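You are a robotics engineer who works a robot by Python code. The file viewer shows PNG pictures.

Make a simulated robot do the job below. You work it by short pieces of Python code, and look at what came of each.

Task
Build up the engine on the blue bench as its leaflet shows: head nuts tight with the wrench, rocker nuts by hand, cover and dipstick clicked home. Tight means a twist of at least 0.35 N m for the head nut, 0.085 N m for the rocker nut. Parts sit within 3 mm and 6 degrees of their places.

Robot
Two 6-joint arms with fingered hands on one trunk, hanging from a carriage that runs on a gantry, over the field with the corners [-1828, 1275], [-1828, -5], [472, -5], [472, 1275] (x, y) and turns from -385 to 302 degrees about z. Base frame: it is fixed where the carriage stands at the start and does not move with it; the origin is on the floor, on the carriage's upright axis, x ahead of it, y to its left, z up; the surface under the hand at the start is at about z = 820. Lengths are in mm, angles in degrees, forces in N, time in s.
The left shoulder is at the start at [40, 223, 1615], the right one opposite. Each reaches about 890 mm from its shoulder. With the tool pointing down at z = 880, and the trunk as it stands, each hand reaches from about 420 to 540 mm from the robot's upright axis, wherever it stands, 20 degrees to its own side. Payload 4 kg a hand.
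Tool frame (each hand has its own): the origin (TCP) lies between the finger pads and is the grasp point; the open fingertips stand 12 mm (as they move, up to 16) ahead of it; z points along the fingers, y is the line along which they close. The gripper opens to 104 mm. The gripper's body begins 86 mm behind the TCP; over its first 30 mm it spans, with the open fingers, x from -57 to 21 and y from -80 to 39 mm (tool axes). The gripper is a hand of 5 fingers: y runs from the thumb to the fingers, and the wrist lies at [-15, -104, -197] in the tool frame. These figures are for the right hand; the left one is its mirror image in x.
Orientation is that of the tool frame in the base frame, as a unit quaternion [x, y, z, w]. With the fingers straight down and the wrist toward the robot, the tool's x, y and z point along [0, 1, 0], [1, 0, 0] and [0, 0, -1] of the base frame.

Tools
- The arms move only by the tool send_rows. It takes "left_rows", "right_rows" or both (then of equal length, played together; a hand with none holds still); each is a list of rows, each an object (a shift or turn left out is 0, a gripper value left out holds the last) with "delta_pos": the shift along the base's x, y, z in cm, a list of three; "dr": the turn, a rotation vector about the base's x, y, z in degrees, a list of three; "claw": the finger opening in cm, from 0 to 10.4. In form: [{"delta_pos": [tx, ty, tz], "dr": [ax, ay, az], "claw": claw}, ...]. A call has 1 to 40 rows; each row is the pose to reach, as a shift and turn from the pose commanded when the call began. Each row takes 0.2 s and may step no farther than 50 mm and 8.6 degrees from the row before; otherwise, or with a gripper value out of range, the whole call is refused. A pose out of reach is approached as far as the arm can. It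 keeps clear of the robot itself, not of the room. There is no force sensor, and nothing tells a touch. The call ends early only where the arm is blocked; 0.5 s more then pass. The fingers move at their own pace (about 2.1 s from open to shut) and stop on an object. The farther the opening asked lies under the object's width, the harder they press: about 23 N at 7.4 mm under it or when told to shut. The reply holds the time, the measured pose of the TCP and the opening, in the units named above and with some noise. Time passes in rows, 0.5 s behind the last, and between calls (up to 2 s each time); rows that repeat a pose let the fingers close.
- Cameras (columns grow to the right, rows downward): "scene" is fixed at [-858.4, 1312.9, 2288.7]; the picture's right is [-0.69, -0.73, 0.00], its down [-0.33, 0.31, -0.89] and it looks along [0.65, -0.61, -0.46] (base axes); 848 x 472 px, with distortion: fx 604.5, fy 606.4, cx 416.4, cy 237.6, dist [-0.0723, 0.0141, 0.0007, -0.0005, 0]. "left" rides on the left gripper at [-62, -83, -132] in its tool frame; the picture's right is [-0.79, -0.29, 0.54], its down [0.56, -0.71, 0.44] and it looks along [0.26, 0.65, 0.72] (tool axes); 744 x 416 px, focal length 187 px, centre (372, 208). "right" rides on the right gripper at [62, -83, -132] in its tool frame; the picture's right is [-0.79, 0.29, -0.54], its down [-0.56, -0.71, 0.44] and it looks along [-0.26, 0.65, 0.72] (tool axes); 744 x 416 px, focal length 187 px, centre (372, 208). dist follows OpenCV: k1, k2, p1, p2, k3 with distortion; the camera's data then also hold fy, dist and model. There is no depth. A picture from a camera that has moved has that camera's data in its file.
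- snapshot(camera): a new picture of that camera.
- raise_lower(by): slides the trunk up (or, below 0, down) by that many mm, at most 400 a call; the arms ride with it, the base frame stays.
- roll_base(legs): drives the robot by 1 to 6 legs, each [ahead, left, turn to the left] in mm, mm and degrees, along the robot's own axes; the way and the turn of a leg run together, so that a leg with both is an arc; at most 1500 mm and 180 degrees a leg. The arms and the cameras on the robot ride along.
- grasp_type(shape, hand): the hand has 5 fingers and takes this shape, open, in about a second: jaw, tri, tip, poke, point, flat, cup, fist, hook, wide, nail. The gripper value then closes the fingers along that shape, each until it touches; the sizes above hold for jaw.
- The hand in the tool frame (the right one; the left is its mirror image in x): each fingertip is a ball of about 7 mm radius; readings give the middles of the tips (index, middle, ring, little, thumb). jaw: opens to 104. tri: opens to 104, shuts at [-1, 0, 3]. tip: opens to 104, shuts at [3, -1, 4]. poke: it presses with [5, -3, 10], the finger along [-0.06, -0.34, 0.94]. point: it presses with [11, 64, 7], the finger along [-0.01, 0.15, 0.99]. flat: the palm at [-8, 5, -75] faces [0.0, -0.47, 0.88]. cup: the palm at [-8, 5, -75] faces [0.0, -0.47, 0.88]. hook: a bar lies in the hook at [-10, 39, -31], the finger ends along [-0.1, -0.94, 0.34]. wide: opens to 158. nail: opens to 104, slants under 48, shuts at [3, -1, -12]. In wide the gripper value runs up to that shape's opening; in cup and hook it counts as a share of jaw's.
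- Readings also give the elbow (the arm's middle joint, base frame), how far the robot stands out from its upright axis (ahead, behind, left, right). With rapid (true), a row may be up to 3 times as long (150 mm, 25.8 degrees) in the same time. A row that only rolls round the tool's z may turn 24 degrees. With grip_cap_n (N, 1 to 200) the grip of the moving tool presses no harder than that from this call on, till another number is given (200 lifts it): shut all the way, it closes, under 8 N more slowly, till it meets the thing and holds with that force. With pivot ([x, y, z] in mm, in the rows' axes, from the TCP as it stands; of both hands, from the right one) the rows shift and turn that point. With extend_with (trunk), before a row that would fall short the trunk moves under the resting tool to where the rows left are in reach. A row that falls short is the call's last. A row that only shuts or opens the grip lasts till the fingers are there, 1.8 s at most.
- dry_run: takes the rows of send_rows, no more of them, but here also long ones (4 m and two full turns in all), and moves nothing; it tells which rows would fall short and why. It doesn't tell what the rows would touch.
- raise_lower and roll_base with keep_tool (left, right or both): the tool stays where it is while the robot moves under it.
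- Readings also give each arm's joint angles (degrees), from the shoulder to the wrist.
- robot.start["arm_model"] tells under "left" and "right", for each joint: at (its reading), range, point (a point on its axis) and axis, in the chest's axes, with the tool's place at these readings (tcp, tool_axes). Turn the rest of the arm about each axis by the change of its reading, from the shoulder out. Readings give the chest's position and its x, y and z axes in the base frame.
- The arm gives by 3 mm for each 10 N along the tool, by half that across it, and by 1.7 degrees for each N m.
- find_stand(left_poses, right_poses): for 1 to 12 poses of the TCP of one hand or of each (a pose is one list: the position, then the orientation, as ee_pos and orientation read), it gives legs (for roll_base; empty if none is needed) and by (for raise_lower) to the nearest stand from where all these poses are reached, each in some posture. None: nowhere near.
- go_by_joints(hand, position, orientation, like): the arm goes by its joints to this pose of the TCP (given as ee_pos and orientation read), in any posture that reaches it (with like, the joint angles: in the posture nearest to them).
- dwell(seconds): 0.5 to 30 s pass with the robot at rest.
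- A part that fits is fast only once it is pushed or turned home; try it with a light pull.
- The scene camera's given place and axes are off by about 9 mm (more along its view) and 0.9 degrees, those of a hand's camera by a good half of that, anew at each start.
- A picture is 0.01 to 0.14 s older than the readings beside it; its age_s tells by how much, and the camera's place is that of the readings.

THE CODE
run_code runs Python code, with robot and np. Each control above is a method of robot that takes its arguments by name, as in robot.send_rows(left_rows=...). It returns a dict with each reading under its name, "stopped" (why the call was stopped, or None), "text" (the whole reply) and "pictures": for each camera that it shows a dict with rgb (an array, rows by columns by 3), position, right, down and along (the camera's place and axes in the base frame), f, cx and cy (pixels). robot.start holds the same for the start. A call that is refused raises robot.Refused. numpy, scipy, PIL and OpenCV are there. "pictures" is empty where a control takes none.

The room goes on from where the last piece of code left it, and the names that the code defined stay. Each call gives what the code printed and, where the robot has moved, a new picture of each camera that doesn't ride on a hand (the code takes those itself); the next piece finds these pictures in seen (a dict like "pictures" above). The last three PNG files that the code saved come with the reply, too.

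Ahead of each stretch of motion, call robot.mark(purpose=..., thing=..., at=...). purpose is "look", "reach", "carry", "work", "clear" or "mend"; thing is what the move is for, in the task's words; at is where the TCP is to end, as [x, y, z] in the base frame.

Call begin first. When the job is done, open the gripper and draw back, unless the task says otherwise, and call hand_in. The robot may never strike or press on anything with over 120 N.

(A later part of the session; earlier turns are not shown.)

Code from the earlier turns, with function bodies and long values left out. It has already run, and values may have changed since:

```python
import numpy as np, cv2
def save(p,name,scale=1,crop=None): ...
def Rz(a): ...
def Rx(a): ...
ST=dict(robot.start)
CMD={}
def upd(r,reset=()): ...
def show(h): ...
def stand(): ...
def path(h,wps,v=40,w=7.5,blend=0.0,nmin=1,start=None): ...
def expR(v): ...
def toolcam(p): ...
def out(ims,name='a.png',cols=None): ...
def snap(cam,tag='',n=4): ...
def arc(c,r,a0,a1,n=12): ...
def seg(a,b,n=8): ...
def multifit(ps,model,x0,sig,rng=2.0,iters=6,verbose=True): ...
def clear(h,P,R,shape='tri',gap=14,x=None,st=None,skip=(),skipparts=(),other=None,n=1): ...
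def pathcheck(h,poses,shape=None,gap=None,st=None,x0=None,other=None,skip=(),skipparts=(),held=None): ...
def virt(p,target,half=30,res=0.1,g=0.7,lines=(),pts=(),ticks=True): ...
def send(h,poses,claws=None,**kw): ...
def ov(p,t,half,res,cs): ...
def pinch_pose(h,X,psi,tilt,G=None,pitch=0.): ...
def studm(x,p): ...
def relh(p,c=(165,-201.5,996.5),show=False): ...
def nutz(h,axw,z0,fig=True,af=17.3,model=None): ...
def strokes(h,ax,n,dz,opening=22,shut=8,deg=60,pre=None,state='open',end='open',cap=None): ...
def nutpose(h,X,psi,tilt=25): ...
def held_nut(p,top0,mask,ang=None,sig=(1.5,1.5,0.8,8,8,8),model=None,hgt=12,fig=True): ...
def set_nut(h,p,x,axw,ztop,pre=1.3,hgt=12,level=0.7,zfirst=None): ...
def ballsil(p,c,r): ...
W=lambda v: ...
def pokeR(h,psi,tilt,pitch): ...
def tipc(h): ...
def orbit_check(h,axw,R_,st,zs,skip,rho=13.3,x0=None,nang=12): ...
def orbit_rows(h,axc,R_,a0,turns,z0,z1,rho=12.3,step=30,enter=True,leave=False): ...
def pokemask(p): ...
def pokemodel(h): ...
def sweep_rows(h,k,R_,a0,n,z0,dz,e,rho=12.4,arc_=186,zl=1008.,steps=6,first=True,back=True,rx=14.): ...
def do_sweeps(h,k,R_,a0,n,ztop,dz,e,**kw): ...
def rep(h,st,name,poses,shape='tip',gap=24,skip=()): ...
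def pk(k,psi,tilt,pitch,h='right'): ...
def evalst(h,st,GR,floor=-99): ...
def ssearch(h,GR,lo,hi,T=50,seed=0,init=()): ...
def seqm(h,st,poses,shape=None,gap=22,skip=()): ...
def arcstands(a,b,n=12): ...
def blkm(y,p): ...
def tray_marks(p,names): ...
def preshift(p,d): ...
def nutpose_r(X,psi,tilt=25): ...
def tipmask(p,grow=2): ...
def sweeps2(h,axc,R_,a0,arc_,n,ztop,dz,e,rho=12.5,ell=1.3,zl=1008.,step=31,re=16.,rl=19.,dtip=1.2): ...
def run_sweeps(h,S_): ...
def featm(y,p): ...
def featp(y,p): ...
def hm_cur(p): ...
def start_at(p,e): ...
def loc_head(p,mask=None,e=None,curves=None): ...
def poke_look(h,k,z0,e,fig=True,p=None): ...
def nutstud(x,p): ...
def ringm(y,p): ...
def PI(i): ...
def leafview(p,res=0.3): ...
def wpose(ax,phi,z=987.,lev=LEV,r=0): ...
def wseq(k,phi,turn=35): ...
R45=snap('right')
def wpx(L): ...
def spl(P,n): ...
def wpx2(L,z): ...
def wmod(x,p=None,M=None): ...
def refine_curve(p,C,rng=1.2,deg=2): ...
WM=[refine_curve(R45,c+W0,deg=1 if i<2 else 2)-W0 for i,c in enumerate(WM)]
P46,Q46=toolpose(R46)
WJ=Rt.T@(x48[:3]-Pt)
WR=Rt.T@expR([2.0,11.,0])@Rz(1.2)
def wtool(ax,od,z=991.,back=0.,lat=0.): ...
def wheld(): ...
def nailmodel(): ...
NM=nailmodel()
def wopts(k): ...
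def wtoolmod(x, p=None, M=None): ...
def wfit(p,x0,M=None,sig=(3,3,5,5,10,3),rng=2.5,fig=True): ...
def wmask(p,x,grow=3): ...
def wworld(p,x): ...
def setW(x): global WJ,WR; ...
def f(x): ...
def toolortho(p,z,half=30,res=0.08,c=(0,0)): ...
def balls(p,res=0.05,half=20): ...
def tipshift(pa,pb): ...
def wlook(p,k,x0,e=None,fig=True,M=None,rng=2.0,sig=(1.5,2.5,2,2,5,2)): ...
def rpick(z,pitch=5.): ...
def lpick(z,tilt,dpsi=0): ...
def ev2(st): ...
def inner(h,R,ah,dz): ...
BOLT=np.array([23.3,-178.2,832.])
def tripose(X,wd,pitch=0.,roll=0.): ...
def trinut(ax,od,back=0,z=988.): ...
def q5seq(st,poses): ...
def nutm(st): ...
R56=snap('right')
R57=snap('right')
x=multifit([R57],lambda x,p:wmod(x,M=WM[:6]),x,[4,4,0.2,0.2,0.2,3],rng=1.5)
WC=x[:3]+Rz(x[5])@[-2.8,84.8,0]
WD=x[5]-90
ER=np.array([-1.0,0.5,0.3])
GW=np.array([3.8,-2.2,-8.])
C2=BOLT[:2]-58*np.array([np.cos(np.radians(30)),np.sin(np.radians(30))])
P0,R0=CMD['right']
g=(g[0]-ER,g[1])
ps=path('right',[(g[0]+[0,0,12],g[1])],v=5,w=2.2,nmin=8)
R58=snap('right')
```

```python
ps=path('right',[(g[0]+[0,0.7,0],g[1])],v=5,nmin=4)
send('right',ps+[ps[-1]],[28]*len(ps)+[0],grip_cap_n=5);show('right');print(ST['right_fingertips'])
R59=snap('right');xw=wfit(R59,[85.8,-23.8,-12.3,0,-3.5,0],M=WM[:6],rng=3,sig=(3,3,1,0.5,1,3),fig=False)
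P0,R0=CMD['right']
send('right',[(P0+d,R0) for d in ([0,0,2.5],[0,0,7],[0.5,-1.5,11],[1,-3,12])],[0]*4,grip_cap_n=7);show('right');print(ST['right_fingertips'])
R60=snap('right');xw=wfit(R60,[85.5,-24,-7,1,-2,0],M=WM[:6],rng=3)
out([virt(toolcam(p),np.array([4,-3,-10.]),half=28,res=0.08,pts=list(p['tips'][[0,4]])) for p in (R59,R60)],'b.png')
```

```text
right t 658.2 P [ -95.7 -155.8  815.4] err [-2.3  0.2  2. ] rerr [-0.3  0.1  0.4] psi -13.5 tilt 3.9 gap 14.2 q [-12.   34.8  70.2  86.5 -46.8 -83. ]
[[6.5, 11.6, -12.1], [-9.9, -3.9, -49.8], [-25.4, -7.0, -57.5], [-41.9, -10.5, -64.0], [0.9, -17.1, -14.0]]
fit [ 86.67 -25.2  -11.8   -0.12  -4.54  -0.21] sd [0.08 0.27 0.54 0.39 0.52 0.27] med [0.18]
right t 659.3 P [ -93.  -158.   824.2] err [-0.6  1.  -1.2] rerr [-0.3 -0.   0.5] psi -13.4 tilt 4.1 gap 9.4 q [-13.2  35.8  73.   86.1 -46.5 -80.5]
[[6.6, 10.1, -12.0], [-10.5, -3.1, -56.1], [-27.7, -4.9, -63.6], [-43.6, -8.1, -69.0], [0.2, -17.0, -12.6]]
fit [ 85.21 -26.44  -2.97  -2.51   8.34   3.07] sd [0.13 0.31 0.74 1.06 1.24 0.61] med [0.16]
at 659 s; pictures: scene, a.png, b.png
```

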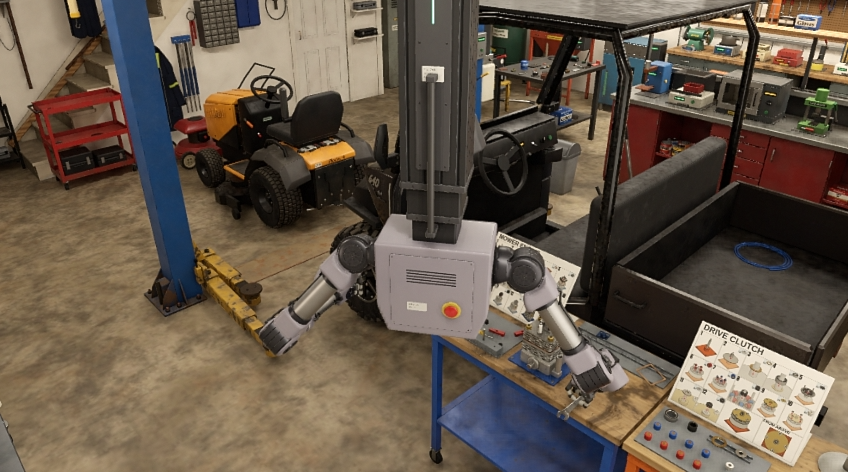

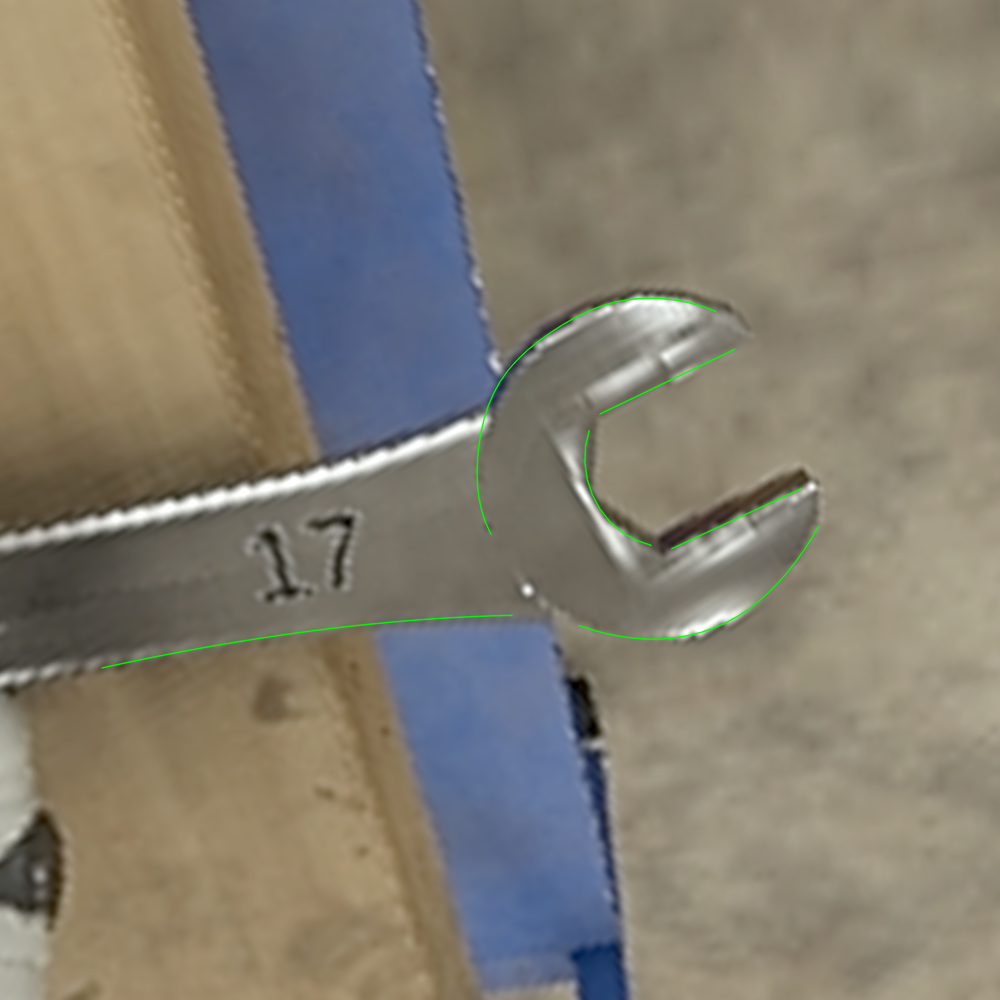

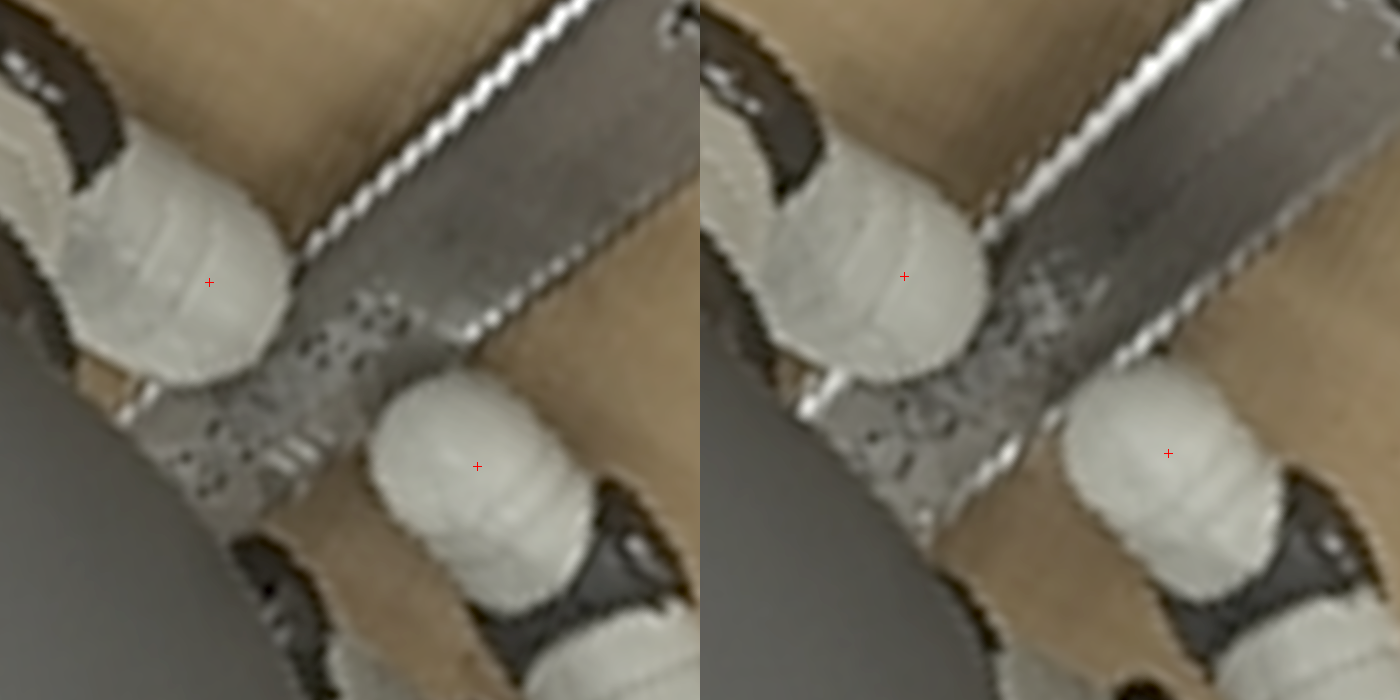

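```python
setW([85.3,-26,-3.6,3.0,0,1.5])
def wcom(C,wd,zj,pitch):
    """tool pose for the wrench's balance point over C, jaw toward wd, jaw top at zj, pitch>0: jaw up"""
    Rw=Rz(wd+90)@Rx(-pitch);X=np.r_[C[:2],0]-Rw@[-2.8,84.8,0];X[2]=zj;R=Rw@WR.T
    return X-R@WJ-ER,R
P0,R0=CMD['right'];Cn=(P0+ER+R0@(WJ+WR@[-2.8,84.8,0]))[:2];print(Cn)
ring0=Cn-100*np.array([np.cos(np.radians(WD+1)),np.sin(np.radians(WD+1))]);ring1=C2-100*np.array([np.cos(np.radians(30)),0.5])
wps=[]
for s,zj,pt in ((0.1,838,2.5),(0.3,844,4),(0.55,846,4),(0.8,846,4),(1,845.5,4)):
    wd=(WD+1)*(1-s)+30*s;C=ring0*(1-s)+ring1*s+100*np.array([np.cos(np.radians(wd)),np.sin(np.radians(wd))]);wps.append(wcom(C,wd,zj,pt))
ps=path('right',wps,v=20,w=6.5,blend=3);print(len(ps),pathcheck('right',ps,NM,held=wheld(),skip=('table',)));print(np.array([P for P,R in ps]).round(0))
send('right',ps,[0]*len(ps));show('right');print(ST['right_fingertips'])
R61=snap('right');xw=wfit(R61,[85.3,-26,-3.6,1,5,1.5],M=WM[:6],rng=3);save(R61,'b.png',2)
```

```text
[ -95.2 -154.1]
11 {'margin': 29.4, 'clear': (1.4, 'block', 'held', 10), 'jump': 11, 'n': 11, 'x': array([ -9.6,  17.9,  76.5,  13. , -32.1,  21.3])}
[[ -90. -159.  826.]
 [ -84. -159.  826.]
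 [ -75. -162.  828.]
 [ -66. -165.  830.]
 [ -59. -171.  831.]
 [ -51. -176.  831.]
 [ -44. -184.  831.]
 [ -38. -191.  831.]
 [ -33. -200.  831.]
 [ -30. -207.  831.]
 [ -28. -210.  831.]]
right t 662.0 P [ -28.9 -208.8  831.3] err [-0.6  1.7  0.4] rerr [-0.2 -0.   0.5] psi -73.9 tilt 6.9 gap 8.9 q [ -9.9  18.   77.   13.3 -32.   20.7]
[[6.6, 9.8, -11.9], [-10.0, -1.6, -58.2], [-26.7, -5.1, -65.3], [-43.1, -7.1, -70.0], [0.4, -16.2, -13.4]]
fit [ 86.12 -24.88  -0.55   1.24   8.41   1.57] sd [0.09 0.31 0.72 1.01 1.21 0.61] med [0.19]
at 662 s; pictures: scene, a.png, b.png
```

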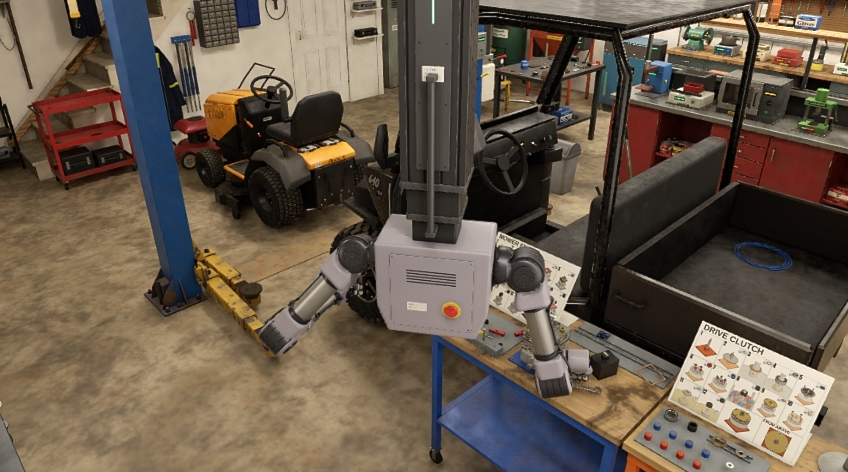

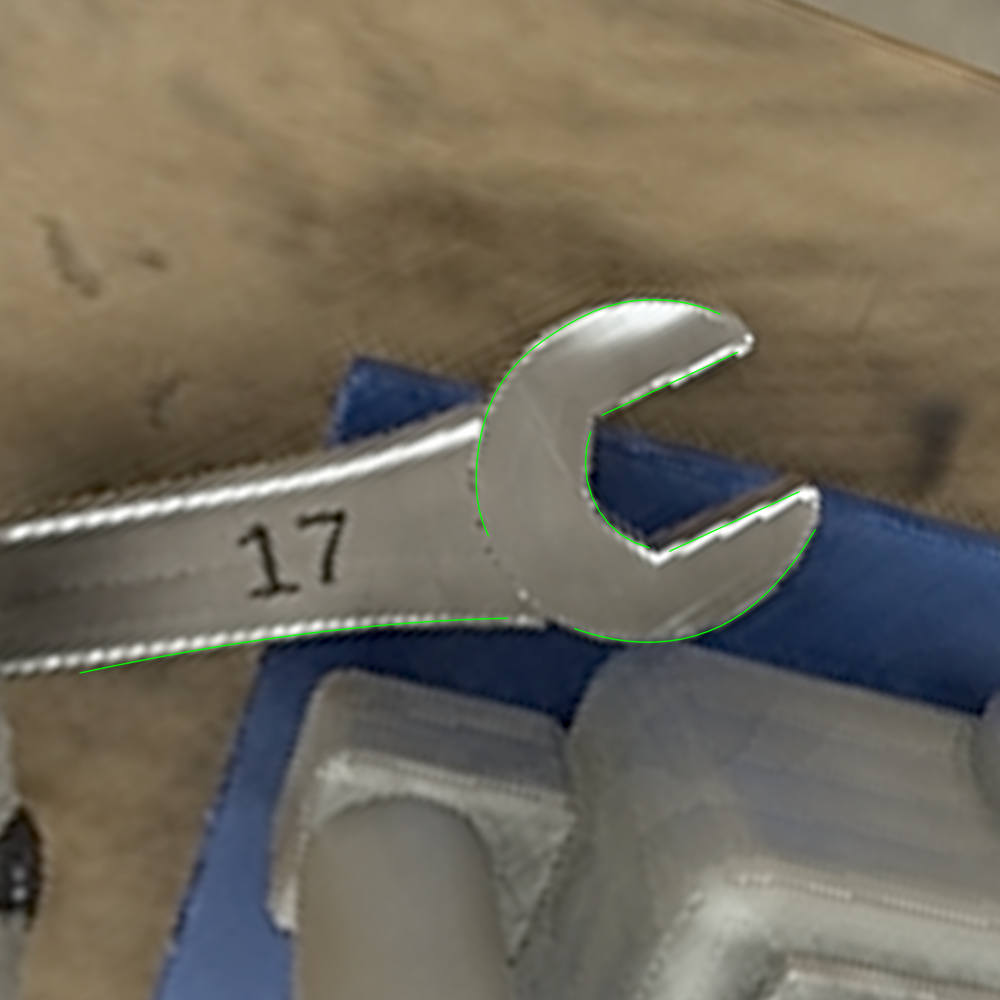

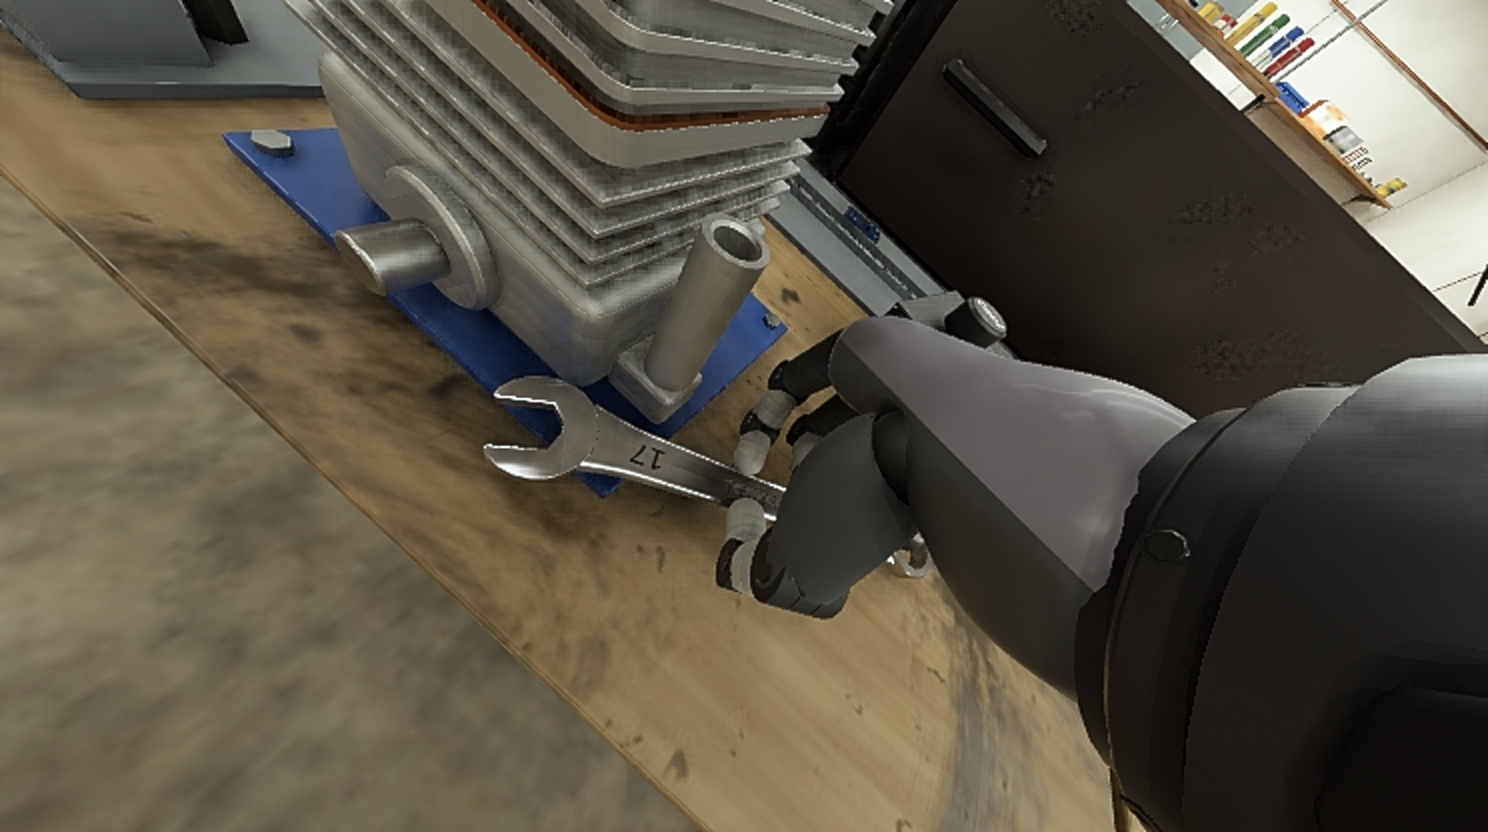

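```python
def platecurves():
    return [(seg((11.9,-235,827.5),(11.9,-195,827.5),10),0),(seg((11.9,-325,827.5),(11.9,-260,827.5),10),0),(seg((60,-167.9,827.5),(100,-167.9,827.5),10),0),(seg((140,-167.9,827.5),(215,-167.9,827.5),10),0),
            (seg((220.3,-170,827.5),(220.3,-200,827.5),8),0),(arc((29.4,-214.3,918.5),7.0,0,360,20),0)]
start_at(R61,ER+[0.4,1,0]);m=wmask(R61,xw)
X,Rw=wworld(R61,xw);print(X,np.degrees(np.arctan2(-Rw[1,1],-Rw[0,1])),'bolt in wrench frame',Rw.T@(BOLT-X))
out([virt(R61,np.array([30,-195,835.]),half=70,res=0.14,lines=[c for c,_ in platecurves()]+[(arc(BOLT,6,0,360,20),(255,0,0))])],'a.png')
```

```text
[  46.4 -161.5  842.4] 30.556241416039843 bolt in wrench frame [-1.5 29.2 -7.8]
at 662 s; pictures: a.png
```

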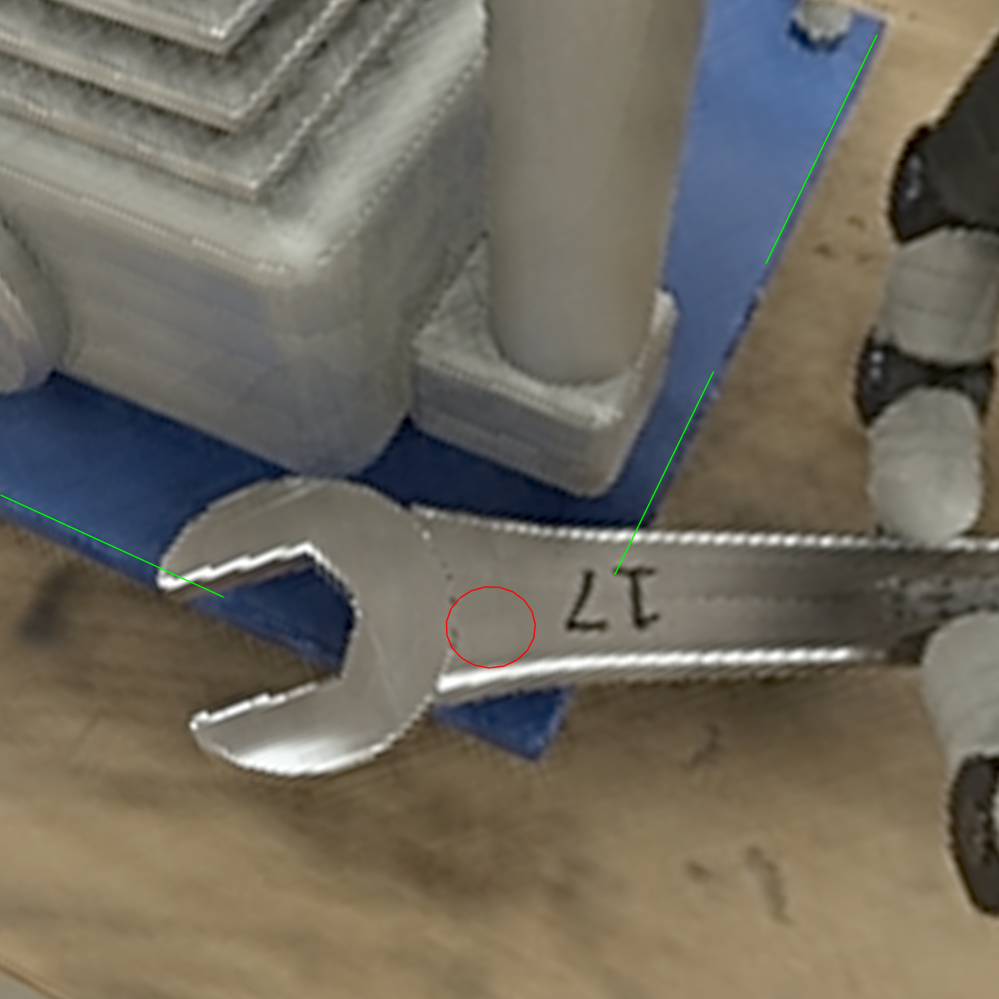

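```python
P0,R0=CMD['right'];ER=np.array([-0.6,1.3,0.3]);d=np.array([-0.6,1.0,-5.8])
send('right',[(P0+d*s,R0) for s in (0.35,0.75,1,1,1,1)],[0,0,0,0,27,27]);print(ST['right_finger_gap'])
R62=snap('right')
C3=C2+[-0.6,1.0]+3*np.array([0.866,0.5])
g=tripose(np.r_[C3,850],30.5,2,3.5);g=(g[0]-ER,g[1]);P1,R1=CMD['right']
ps=path('right',[(P1+[0,0,10],R1),g],v=12,w=5,blend=2);print(pathcheck('right',ps,'tri',104))
send('right',ps,[27]*len(ps));upd(robot.grasp_type(shape='tri',hand='right'));show('right')
R63=snap('right');WR0=np.array([[0,-1,0],[-1,0,0],[0,0,-1.]])
xw=wfit(R63,[82,-4,17,-2,-3.5,0],M=WM[:6],rng=4)
```

```text
28.3
{'margin': 29.4, 'clear': (-4.5, 'table', 'middletip', 0), 'jump': 5, 'n': 6, 'x': array([-13.5,  20. ,  83.8,  20.8, -30.2,   2.8])}
right t 667.1 P [ -24.3 -204.9  853. ] err [-0.6  0.5 -0.3] rerr [-0.4  0.1  0.1] psi -59.5 tilt 4.2 gap 92.8 q [-13.9  20.   84.1  20.5 -29.7   2.7]
fit [81.97 -1.54 15.08 -1.97 -1.96 -3.78] sd [0.11 0.62 1.15 0.72 0.9  0.47] med [0.13]
at 667 s; pictures: scene, a.png
```

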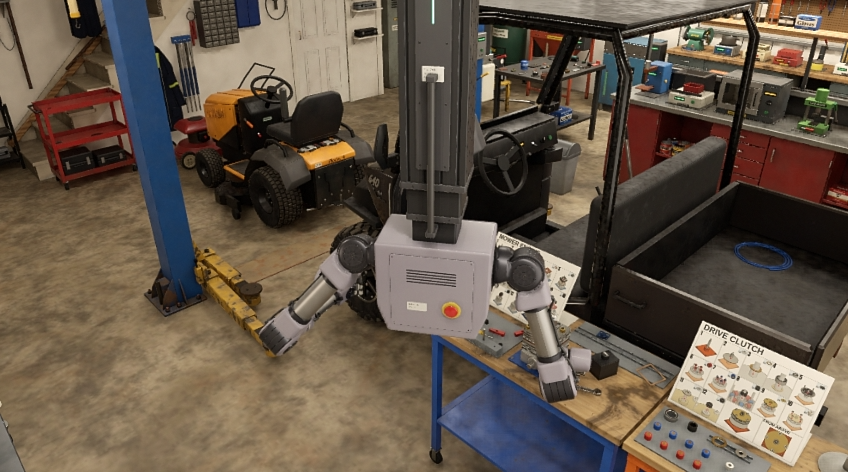

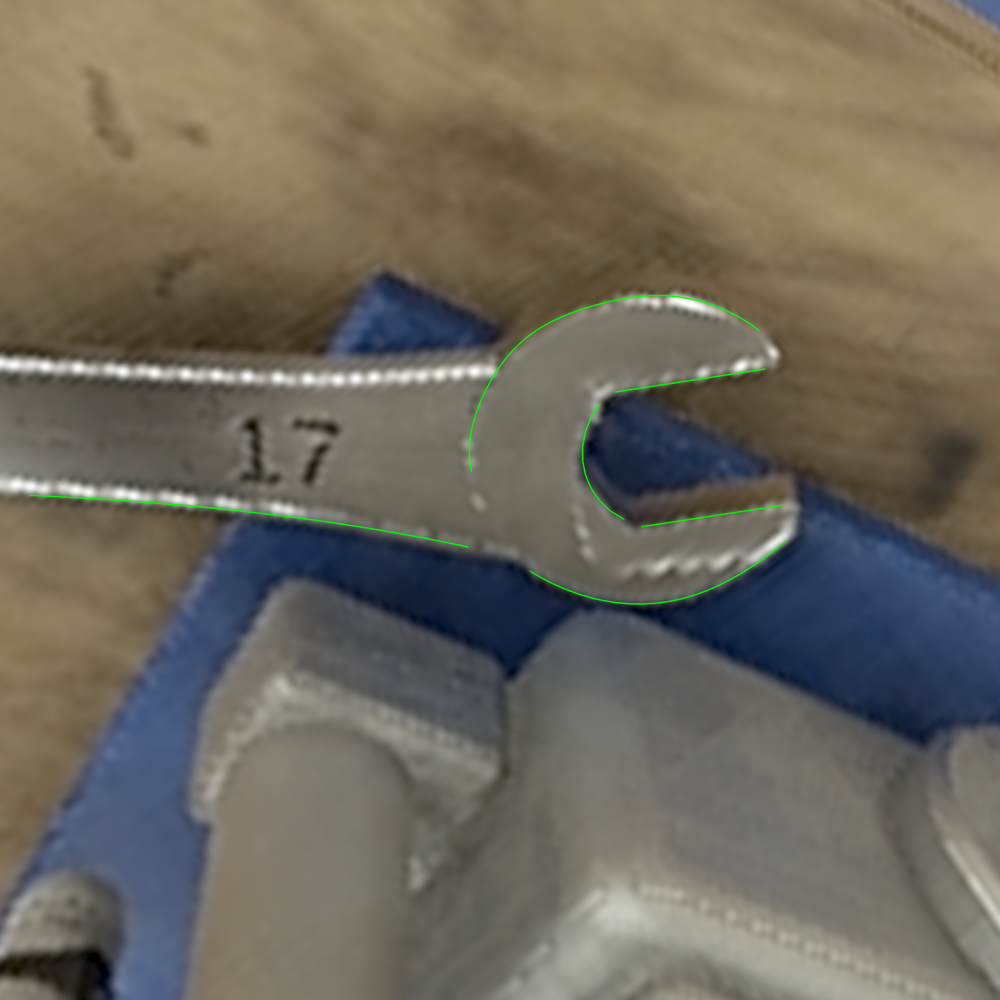

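```python
start_at(R63,ER);R63['mask']=None;X,Rw=wworld(R63,xw);print(X)
x=multifit([R63],lambda x,p:wmod(x,M=WM[:6]),np.r_[X[:2],840.3,-3.4,-1.8,117],[3,3,0.4,1,1,3],rng=1.5)
Rw=expR([x[3],x[4],0])@Rz(x[5]);Cg=x[:3]+Rw@[-2.8,82.5,0];wd=x[5]-90;print(Cg,wd)
GT=np.array([-1,-1.2,3.6])
g=tripose(np.r_[Cg[:2],828.0],wd,1.5,3.5);print(g[0],clear('right',*g,'tri',26,n=3),[(g[0]+g[1]@t)[2].round(1) for t in ([6.5,12,4.3],[-10,12,4.4],[0.5,-15,2.6])])
g=(g[0]-ER,g[1])
ps=path('right',[(g[0]+[0,0,15],g[1])],v=3,w=1,nmin=6)+[(g[0]+[0,0,z],g[1]) for z in (10,5,1.5,0,0)]
send('right',ps,[25]*len(ps));show('right');print(ST['right_fingertips'])
R64=snap('right');xw=wfit(R64,[82,-4,-5,-2.4,-3.5,0],M=WM[:6],rng=3)
out([virt(toolcam(p),np.array([0,0,3.]),half=28,res=0.08,pts=list(p['tips'][[0,1,4]])) for p in (R64,)],'b.png')
```

```text
[  46.3 -161.6  840.9]
fit [  46.59 -161.84  840.22   -1.3    -3.19  115.88] sd [0.17 0.19 0.37 0.49 0.56 0.44] med [0.2]
[ -26.3 -200.4  837. ] 25.877616914433872
[ -25.1 -200.9  831.7] [(-1.5, 'table', 'thumbtip'), (11.2, 'tube', 'index'), (13.3, 'foot', 'index')] [np.float64(828.3), np.float64(827.8), np.float64(828.2)]
right t 669.9 P [ -24.  -202.7  834. ] err [ 0.5 -0.5  2.6] rerr [-0.3 -0.1  0.2] psi -64.0 tilt 4.1 gap 24.4 q [-12.6  17.1  78.9  12.7 -26.1   9.8]
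[[6.8, 18.9, 4.4], [-9.3, 18.4, 3.9], [-26.3, -6.9, -55.3], [-42.1, -9.8, -62.3], [0.2, -19.8, 2.8]]
fit [81.37 -5.27 -5.79 -2.92 -2.93  0.87] sd [0.09 0.55 0.92 0.66 0.72 0.48] med [0.15]
at 670 s; pictures: scene, a.png, b.png
```

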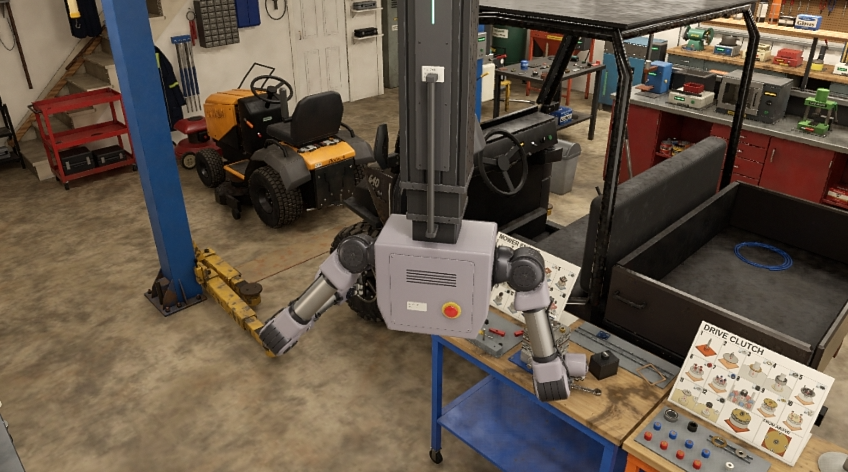

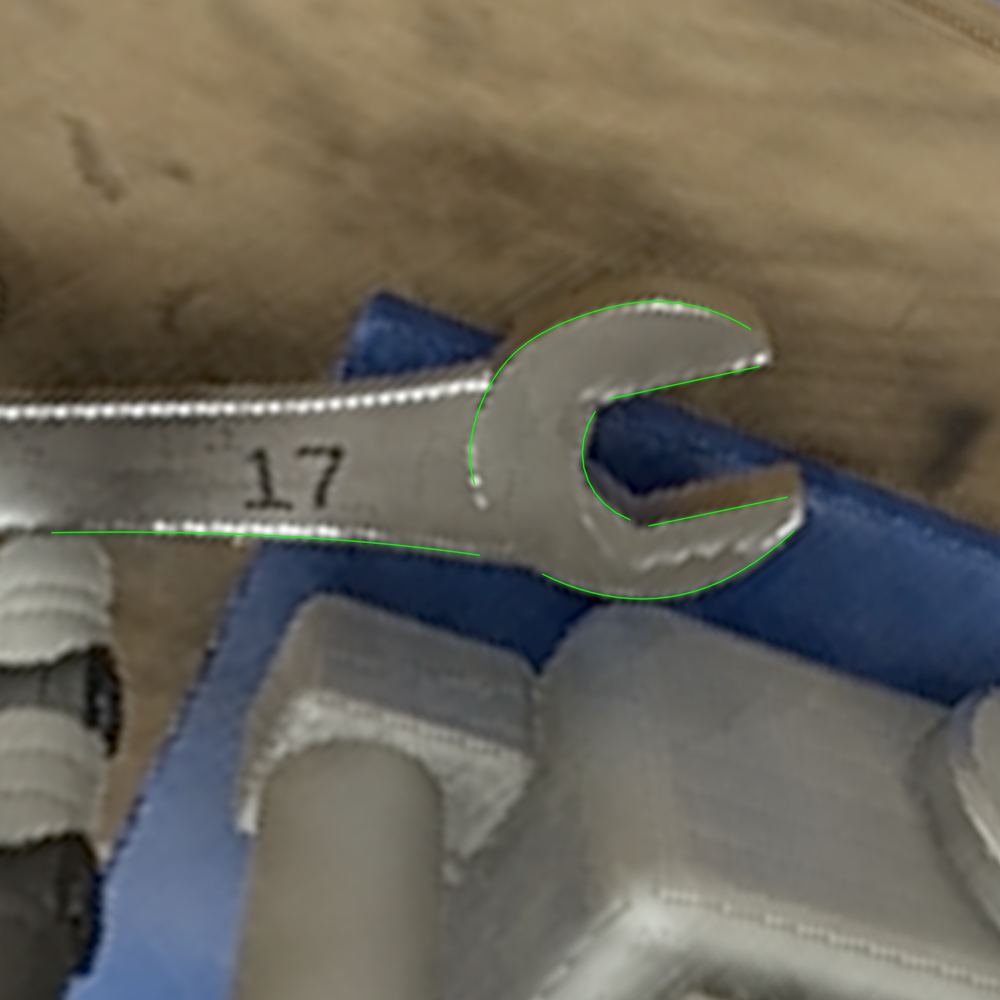

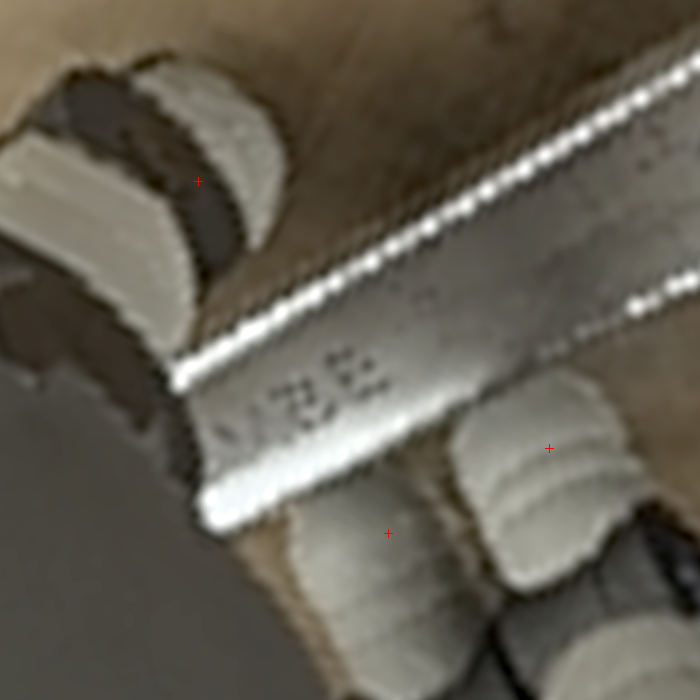

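```python
P0,R0=CMD['right']
send('right',[(P0+[0,0,0.6],R0),(P0+[0,0,0.6],R0)],[25,0],grip_cap_n=9);print(ST['right_finger_gap'],ST['right_fingertips'])
R65=snap('right');xw=wfit(R65,xw,M=WM[:6],rng=2.5,fig=False)
robot.mark(purpose='carry',thing='wrench to the head nut',at=[-20,-262,992])
send('right',[(P0+d,R0) for d in ([0,0,3],[0,0,7],[-1.5,1,12],[-4,2,16],[-5,2.5,17])],[0]*5);show('right');print(ST['right_fingertips'])
R66=snap('right');xw=wfit(R66,xw,M=WM[:6],rng=3)
out([virt(toolcam(p),np.array([0,0,3.]),half=28,res=0.08,pts=list(p['tips'][[0,1,4]])) for p in (R65,R66)],'b.png')
```

```text
11.6 [[6.1, 9.2, 3.4], [-10.6, 9.7, 2.5], [-25.8, -6.5, -60.5], [-42.4, -10.0, -65.9], [1.1, -6.2, 0.8]]
fit [ 81.03  -1.58   0.59 -11.69   0.68   3.58] sd [0.2  0.93 1.55 1.55 1.53 1.11] med [0.23]
right t 673.1 P [ -30.  -198.4  847.7] err [-0.5  1.3 -0.7] rerr [-0.3  0.   0.2] psi -64.0 tilt 4.0 gap 7.2 q [-14.9  18.5  83.2  12.5 -28.2  11.8]
[[5.9, 6.8, 2.3], [-10.5, 6.7, 2.3], [-27.3, -3.5, -66.1], [-42.6, -6.3, -70.6], [-0.3, -2.4, -0.1]]
fit [ 81.68   3.26   7.25 -13.29   9.36   3.81] sd [0.26 1.09 1.82 2.07 2.07 1.5 ] med [0.25]
at 673 s; pictures: scene, a.png, b.png
```

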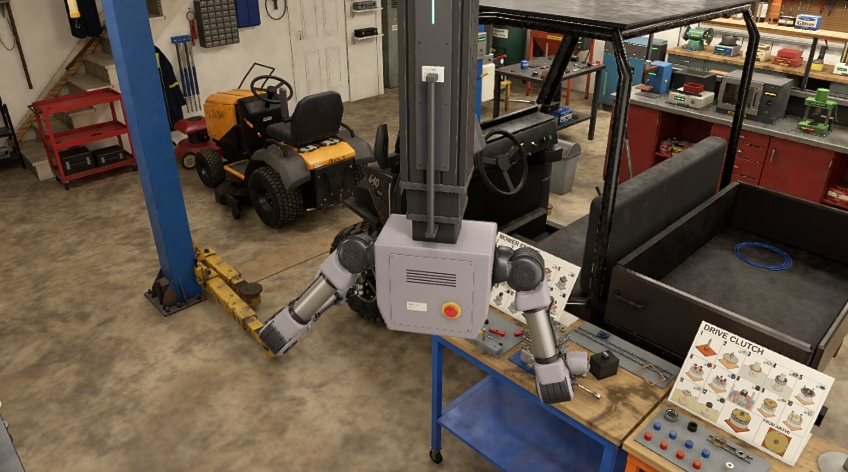

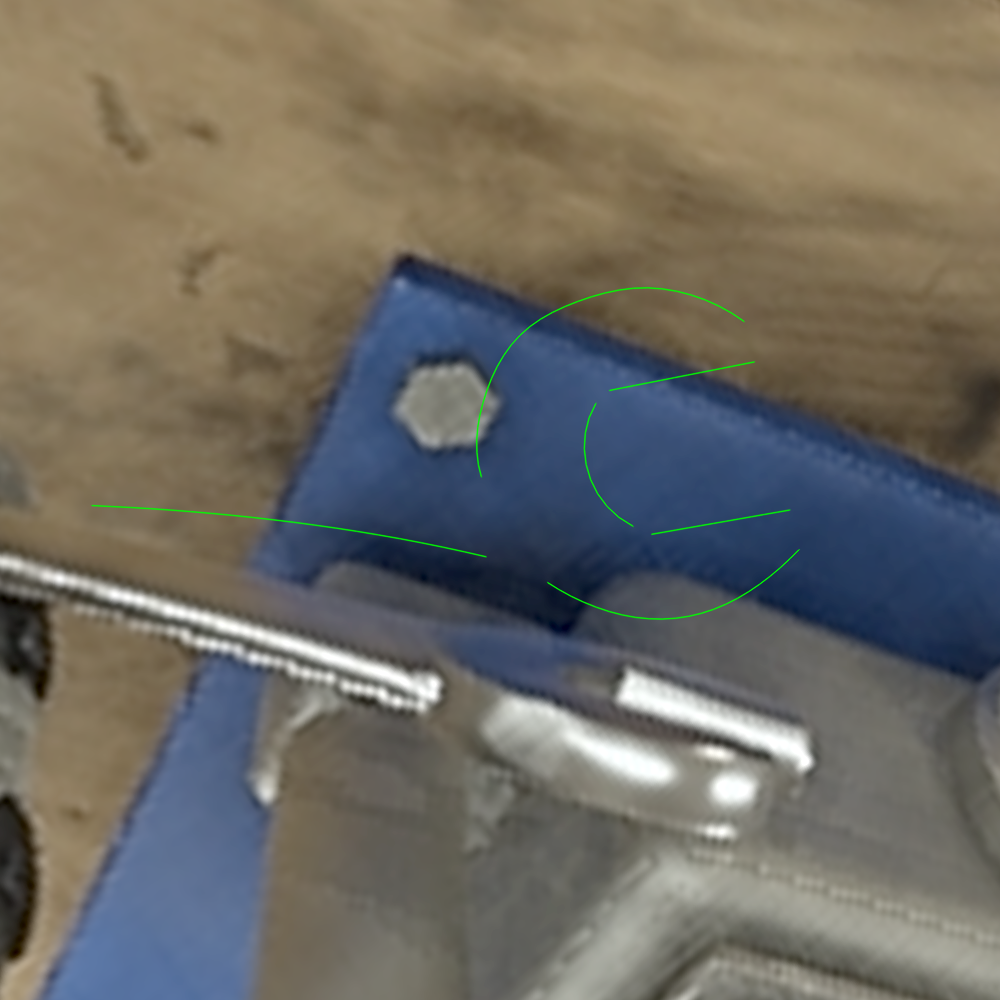

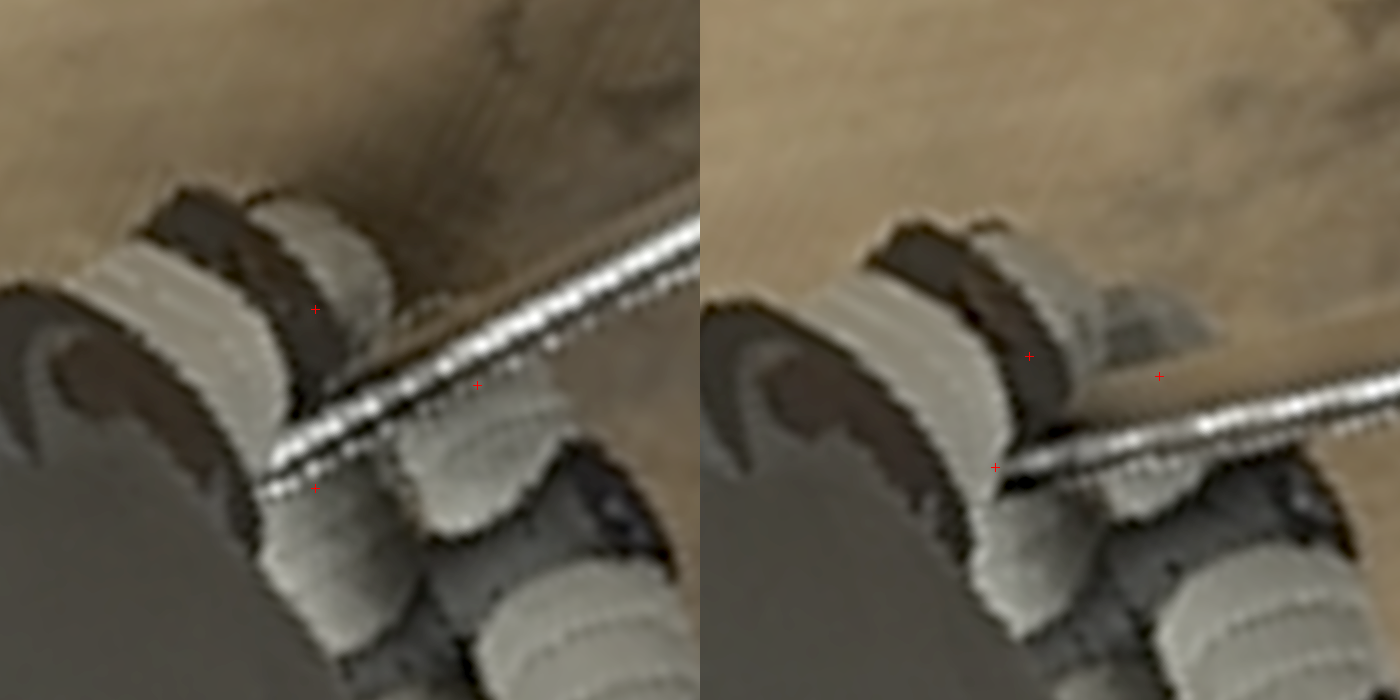

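```python
R67=snap('right');save(R67,'a.png',2);save(R65,'b.png',2)
p=snap('scene',n=8);save(p,'c.png',8,crop=(520,350,640,430))
```

```text
at 673 s; pictures: a.png, b.png, c.png
```

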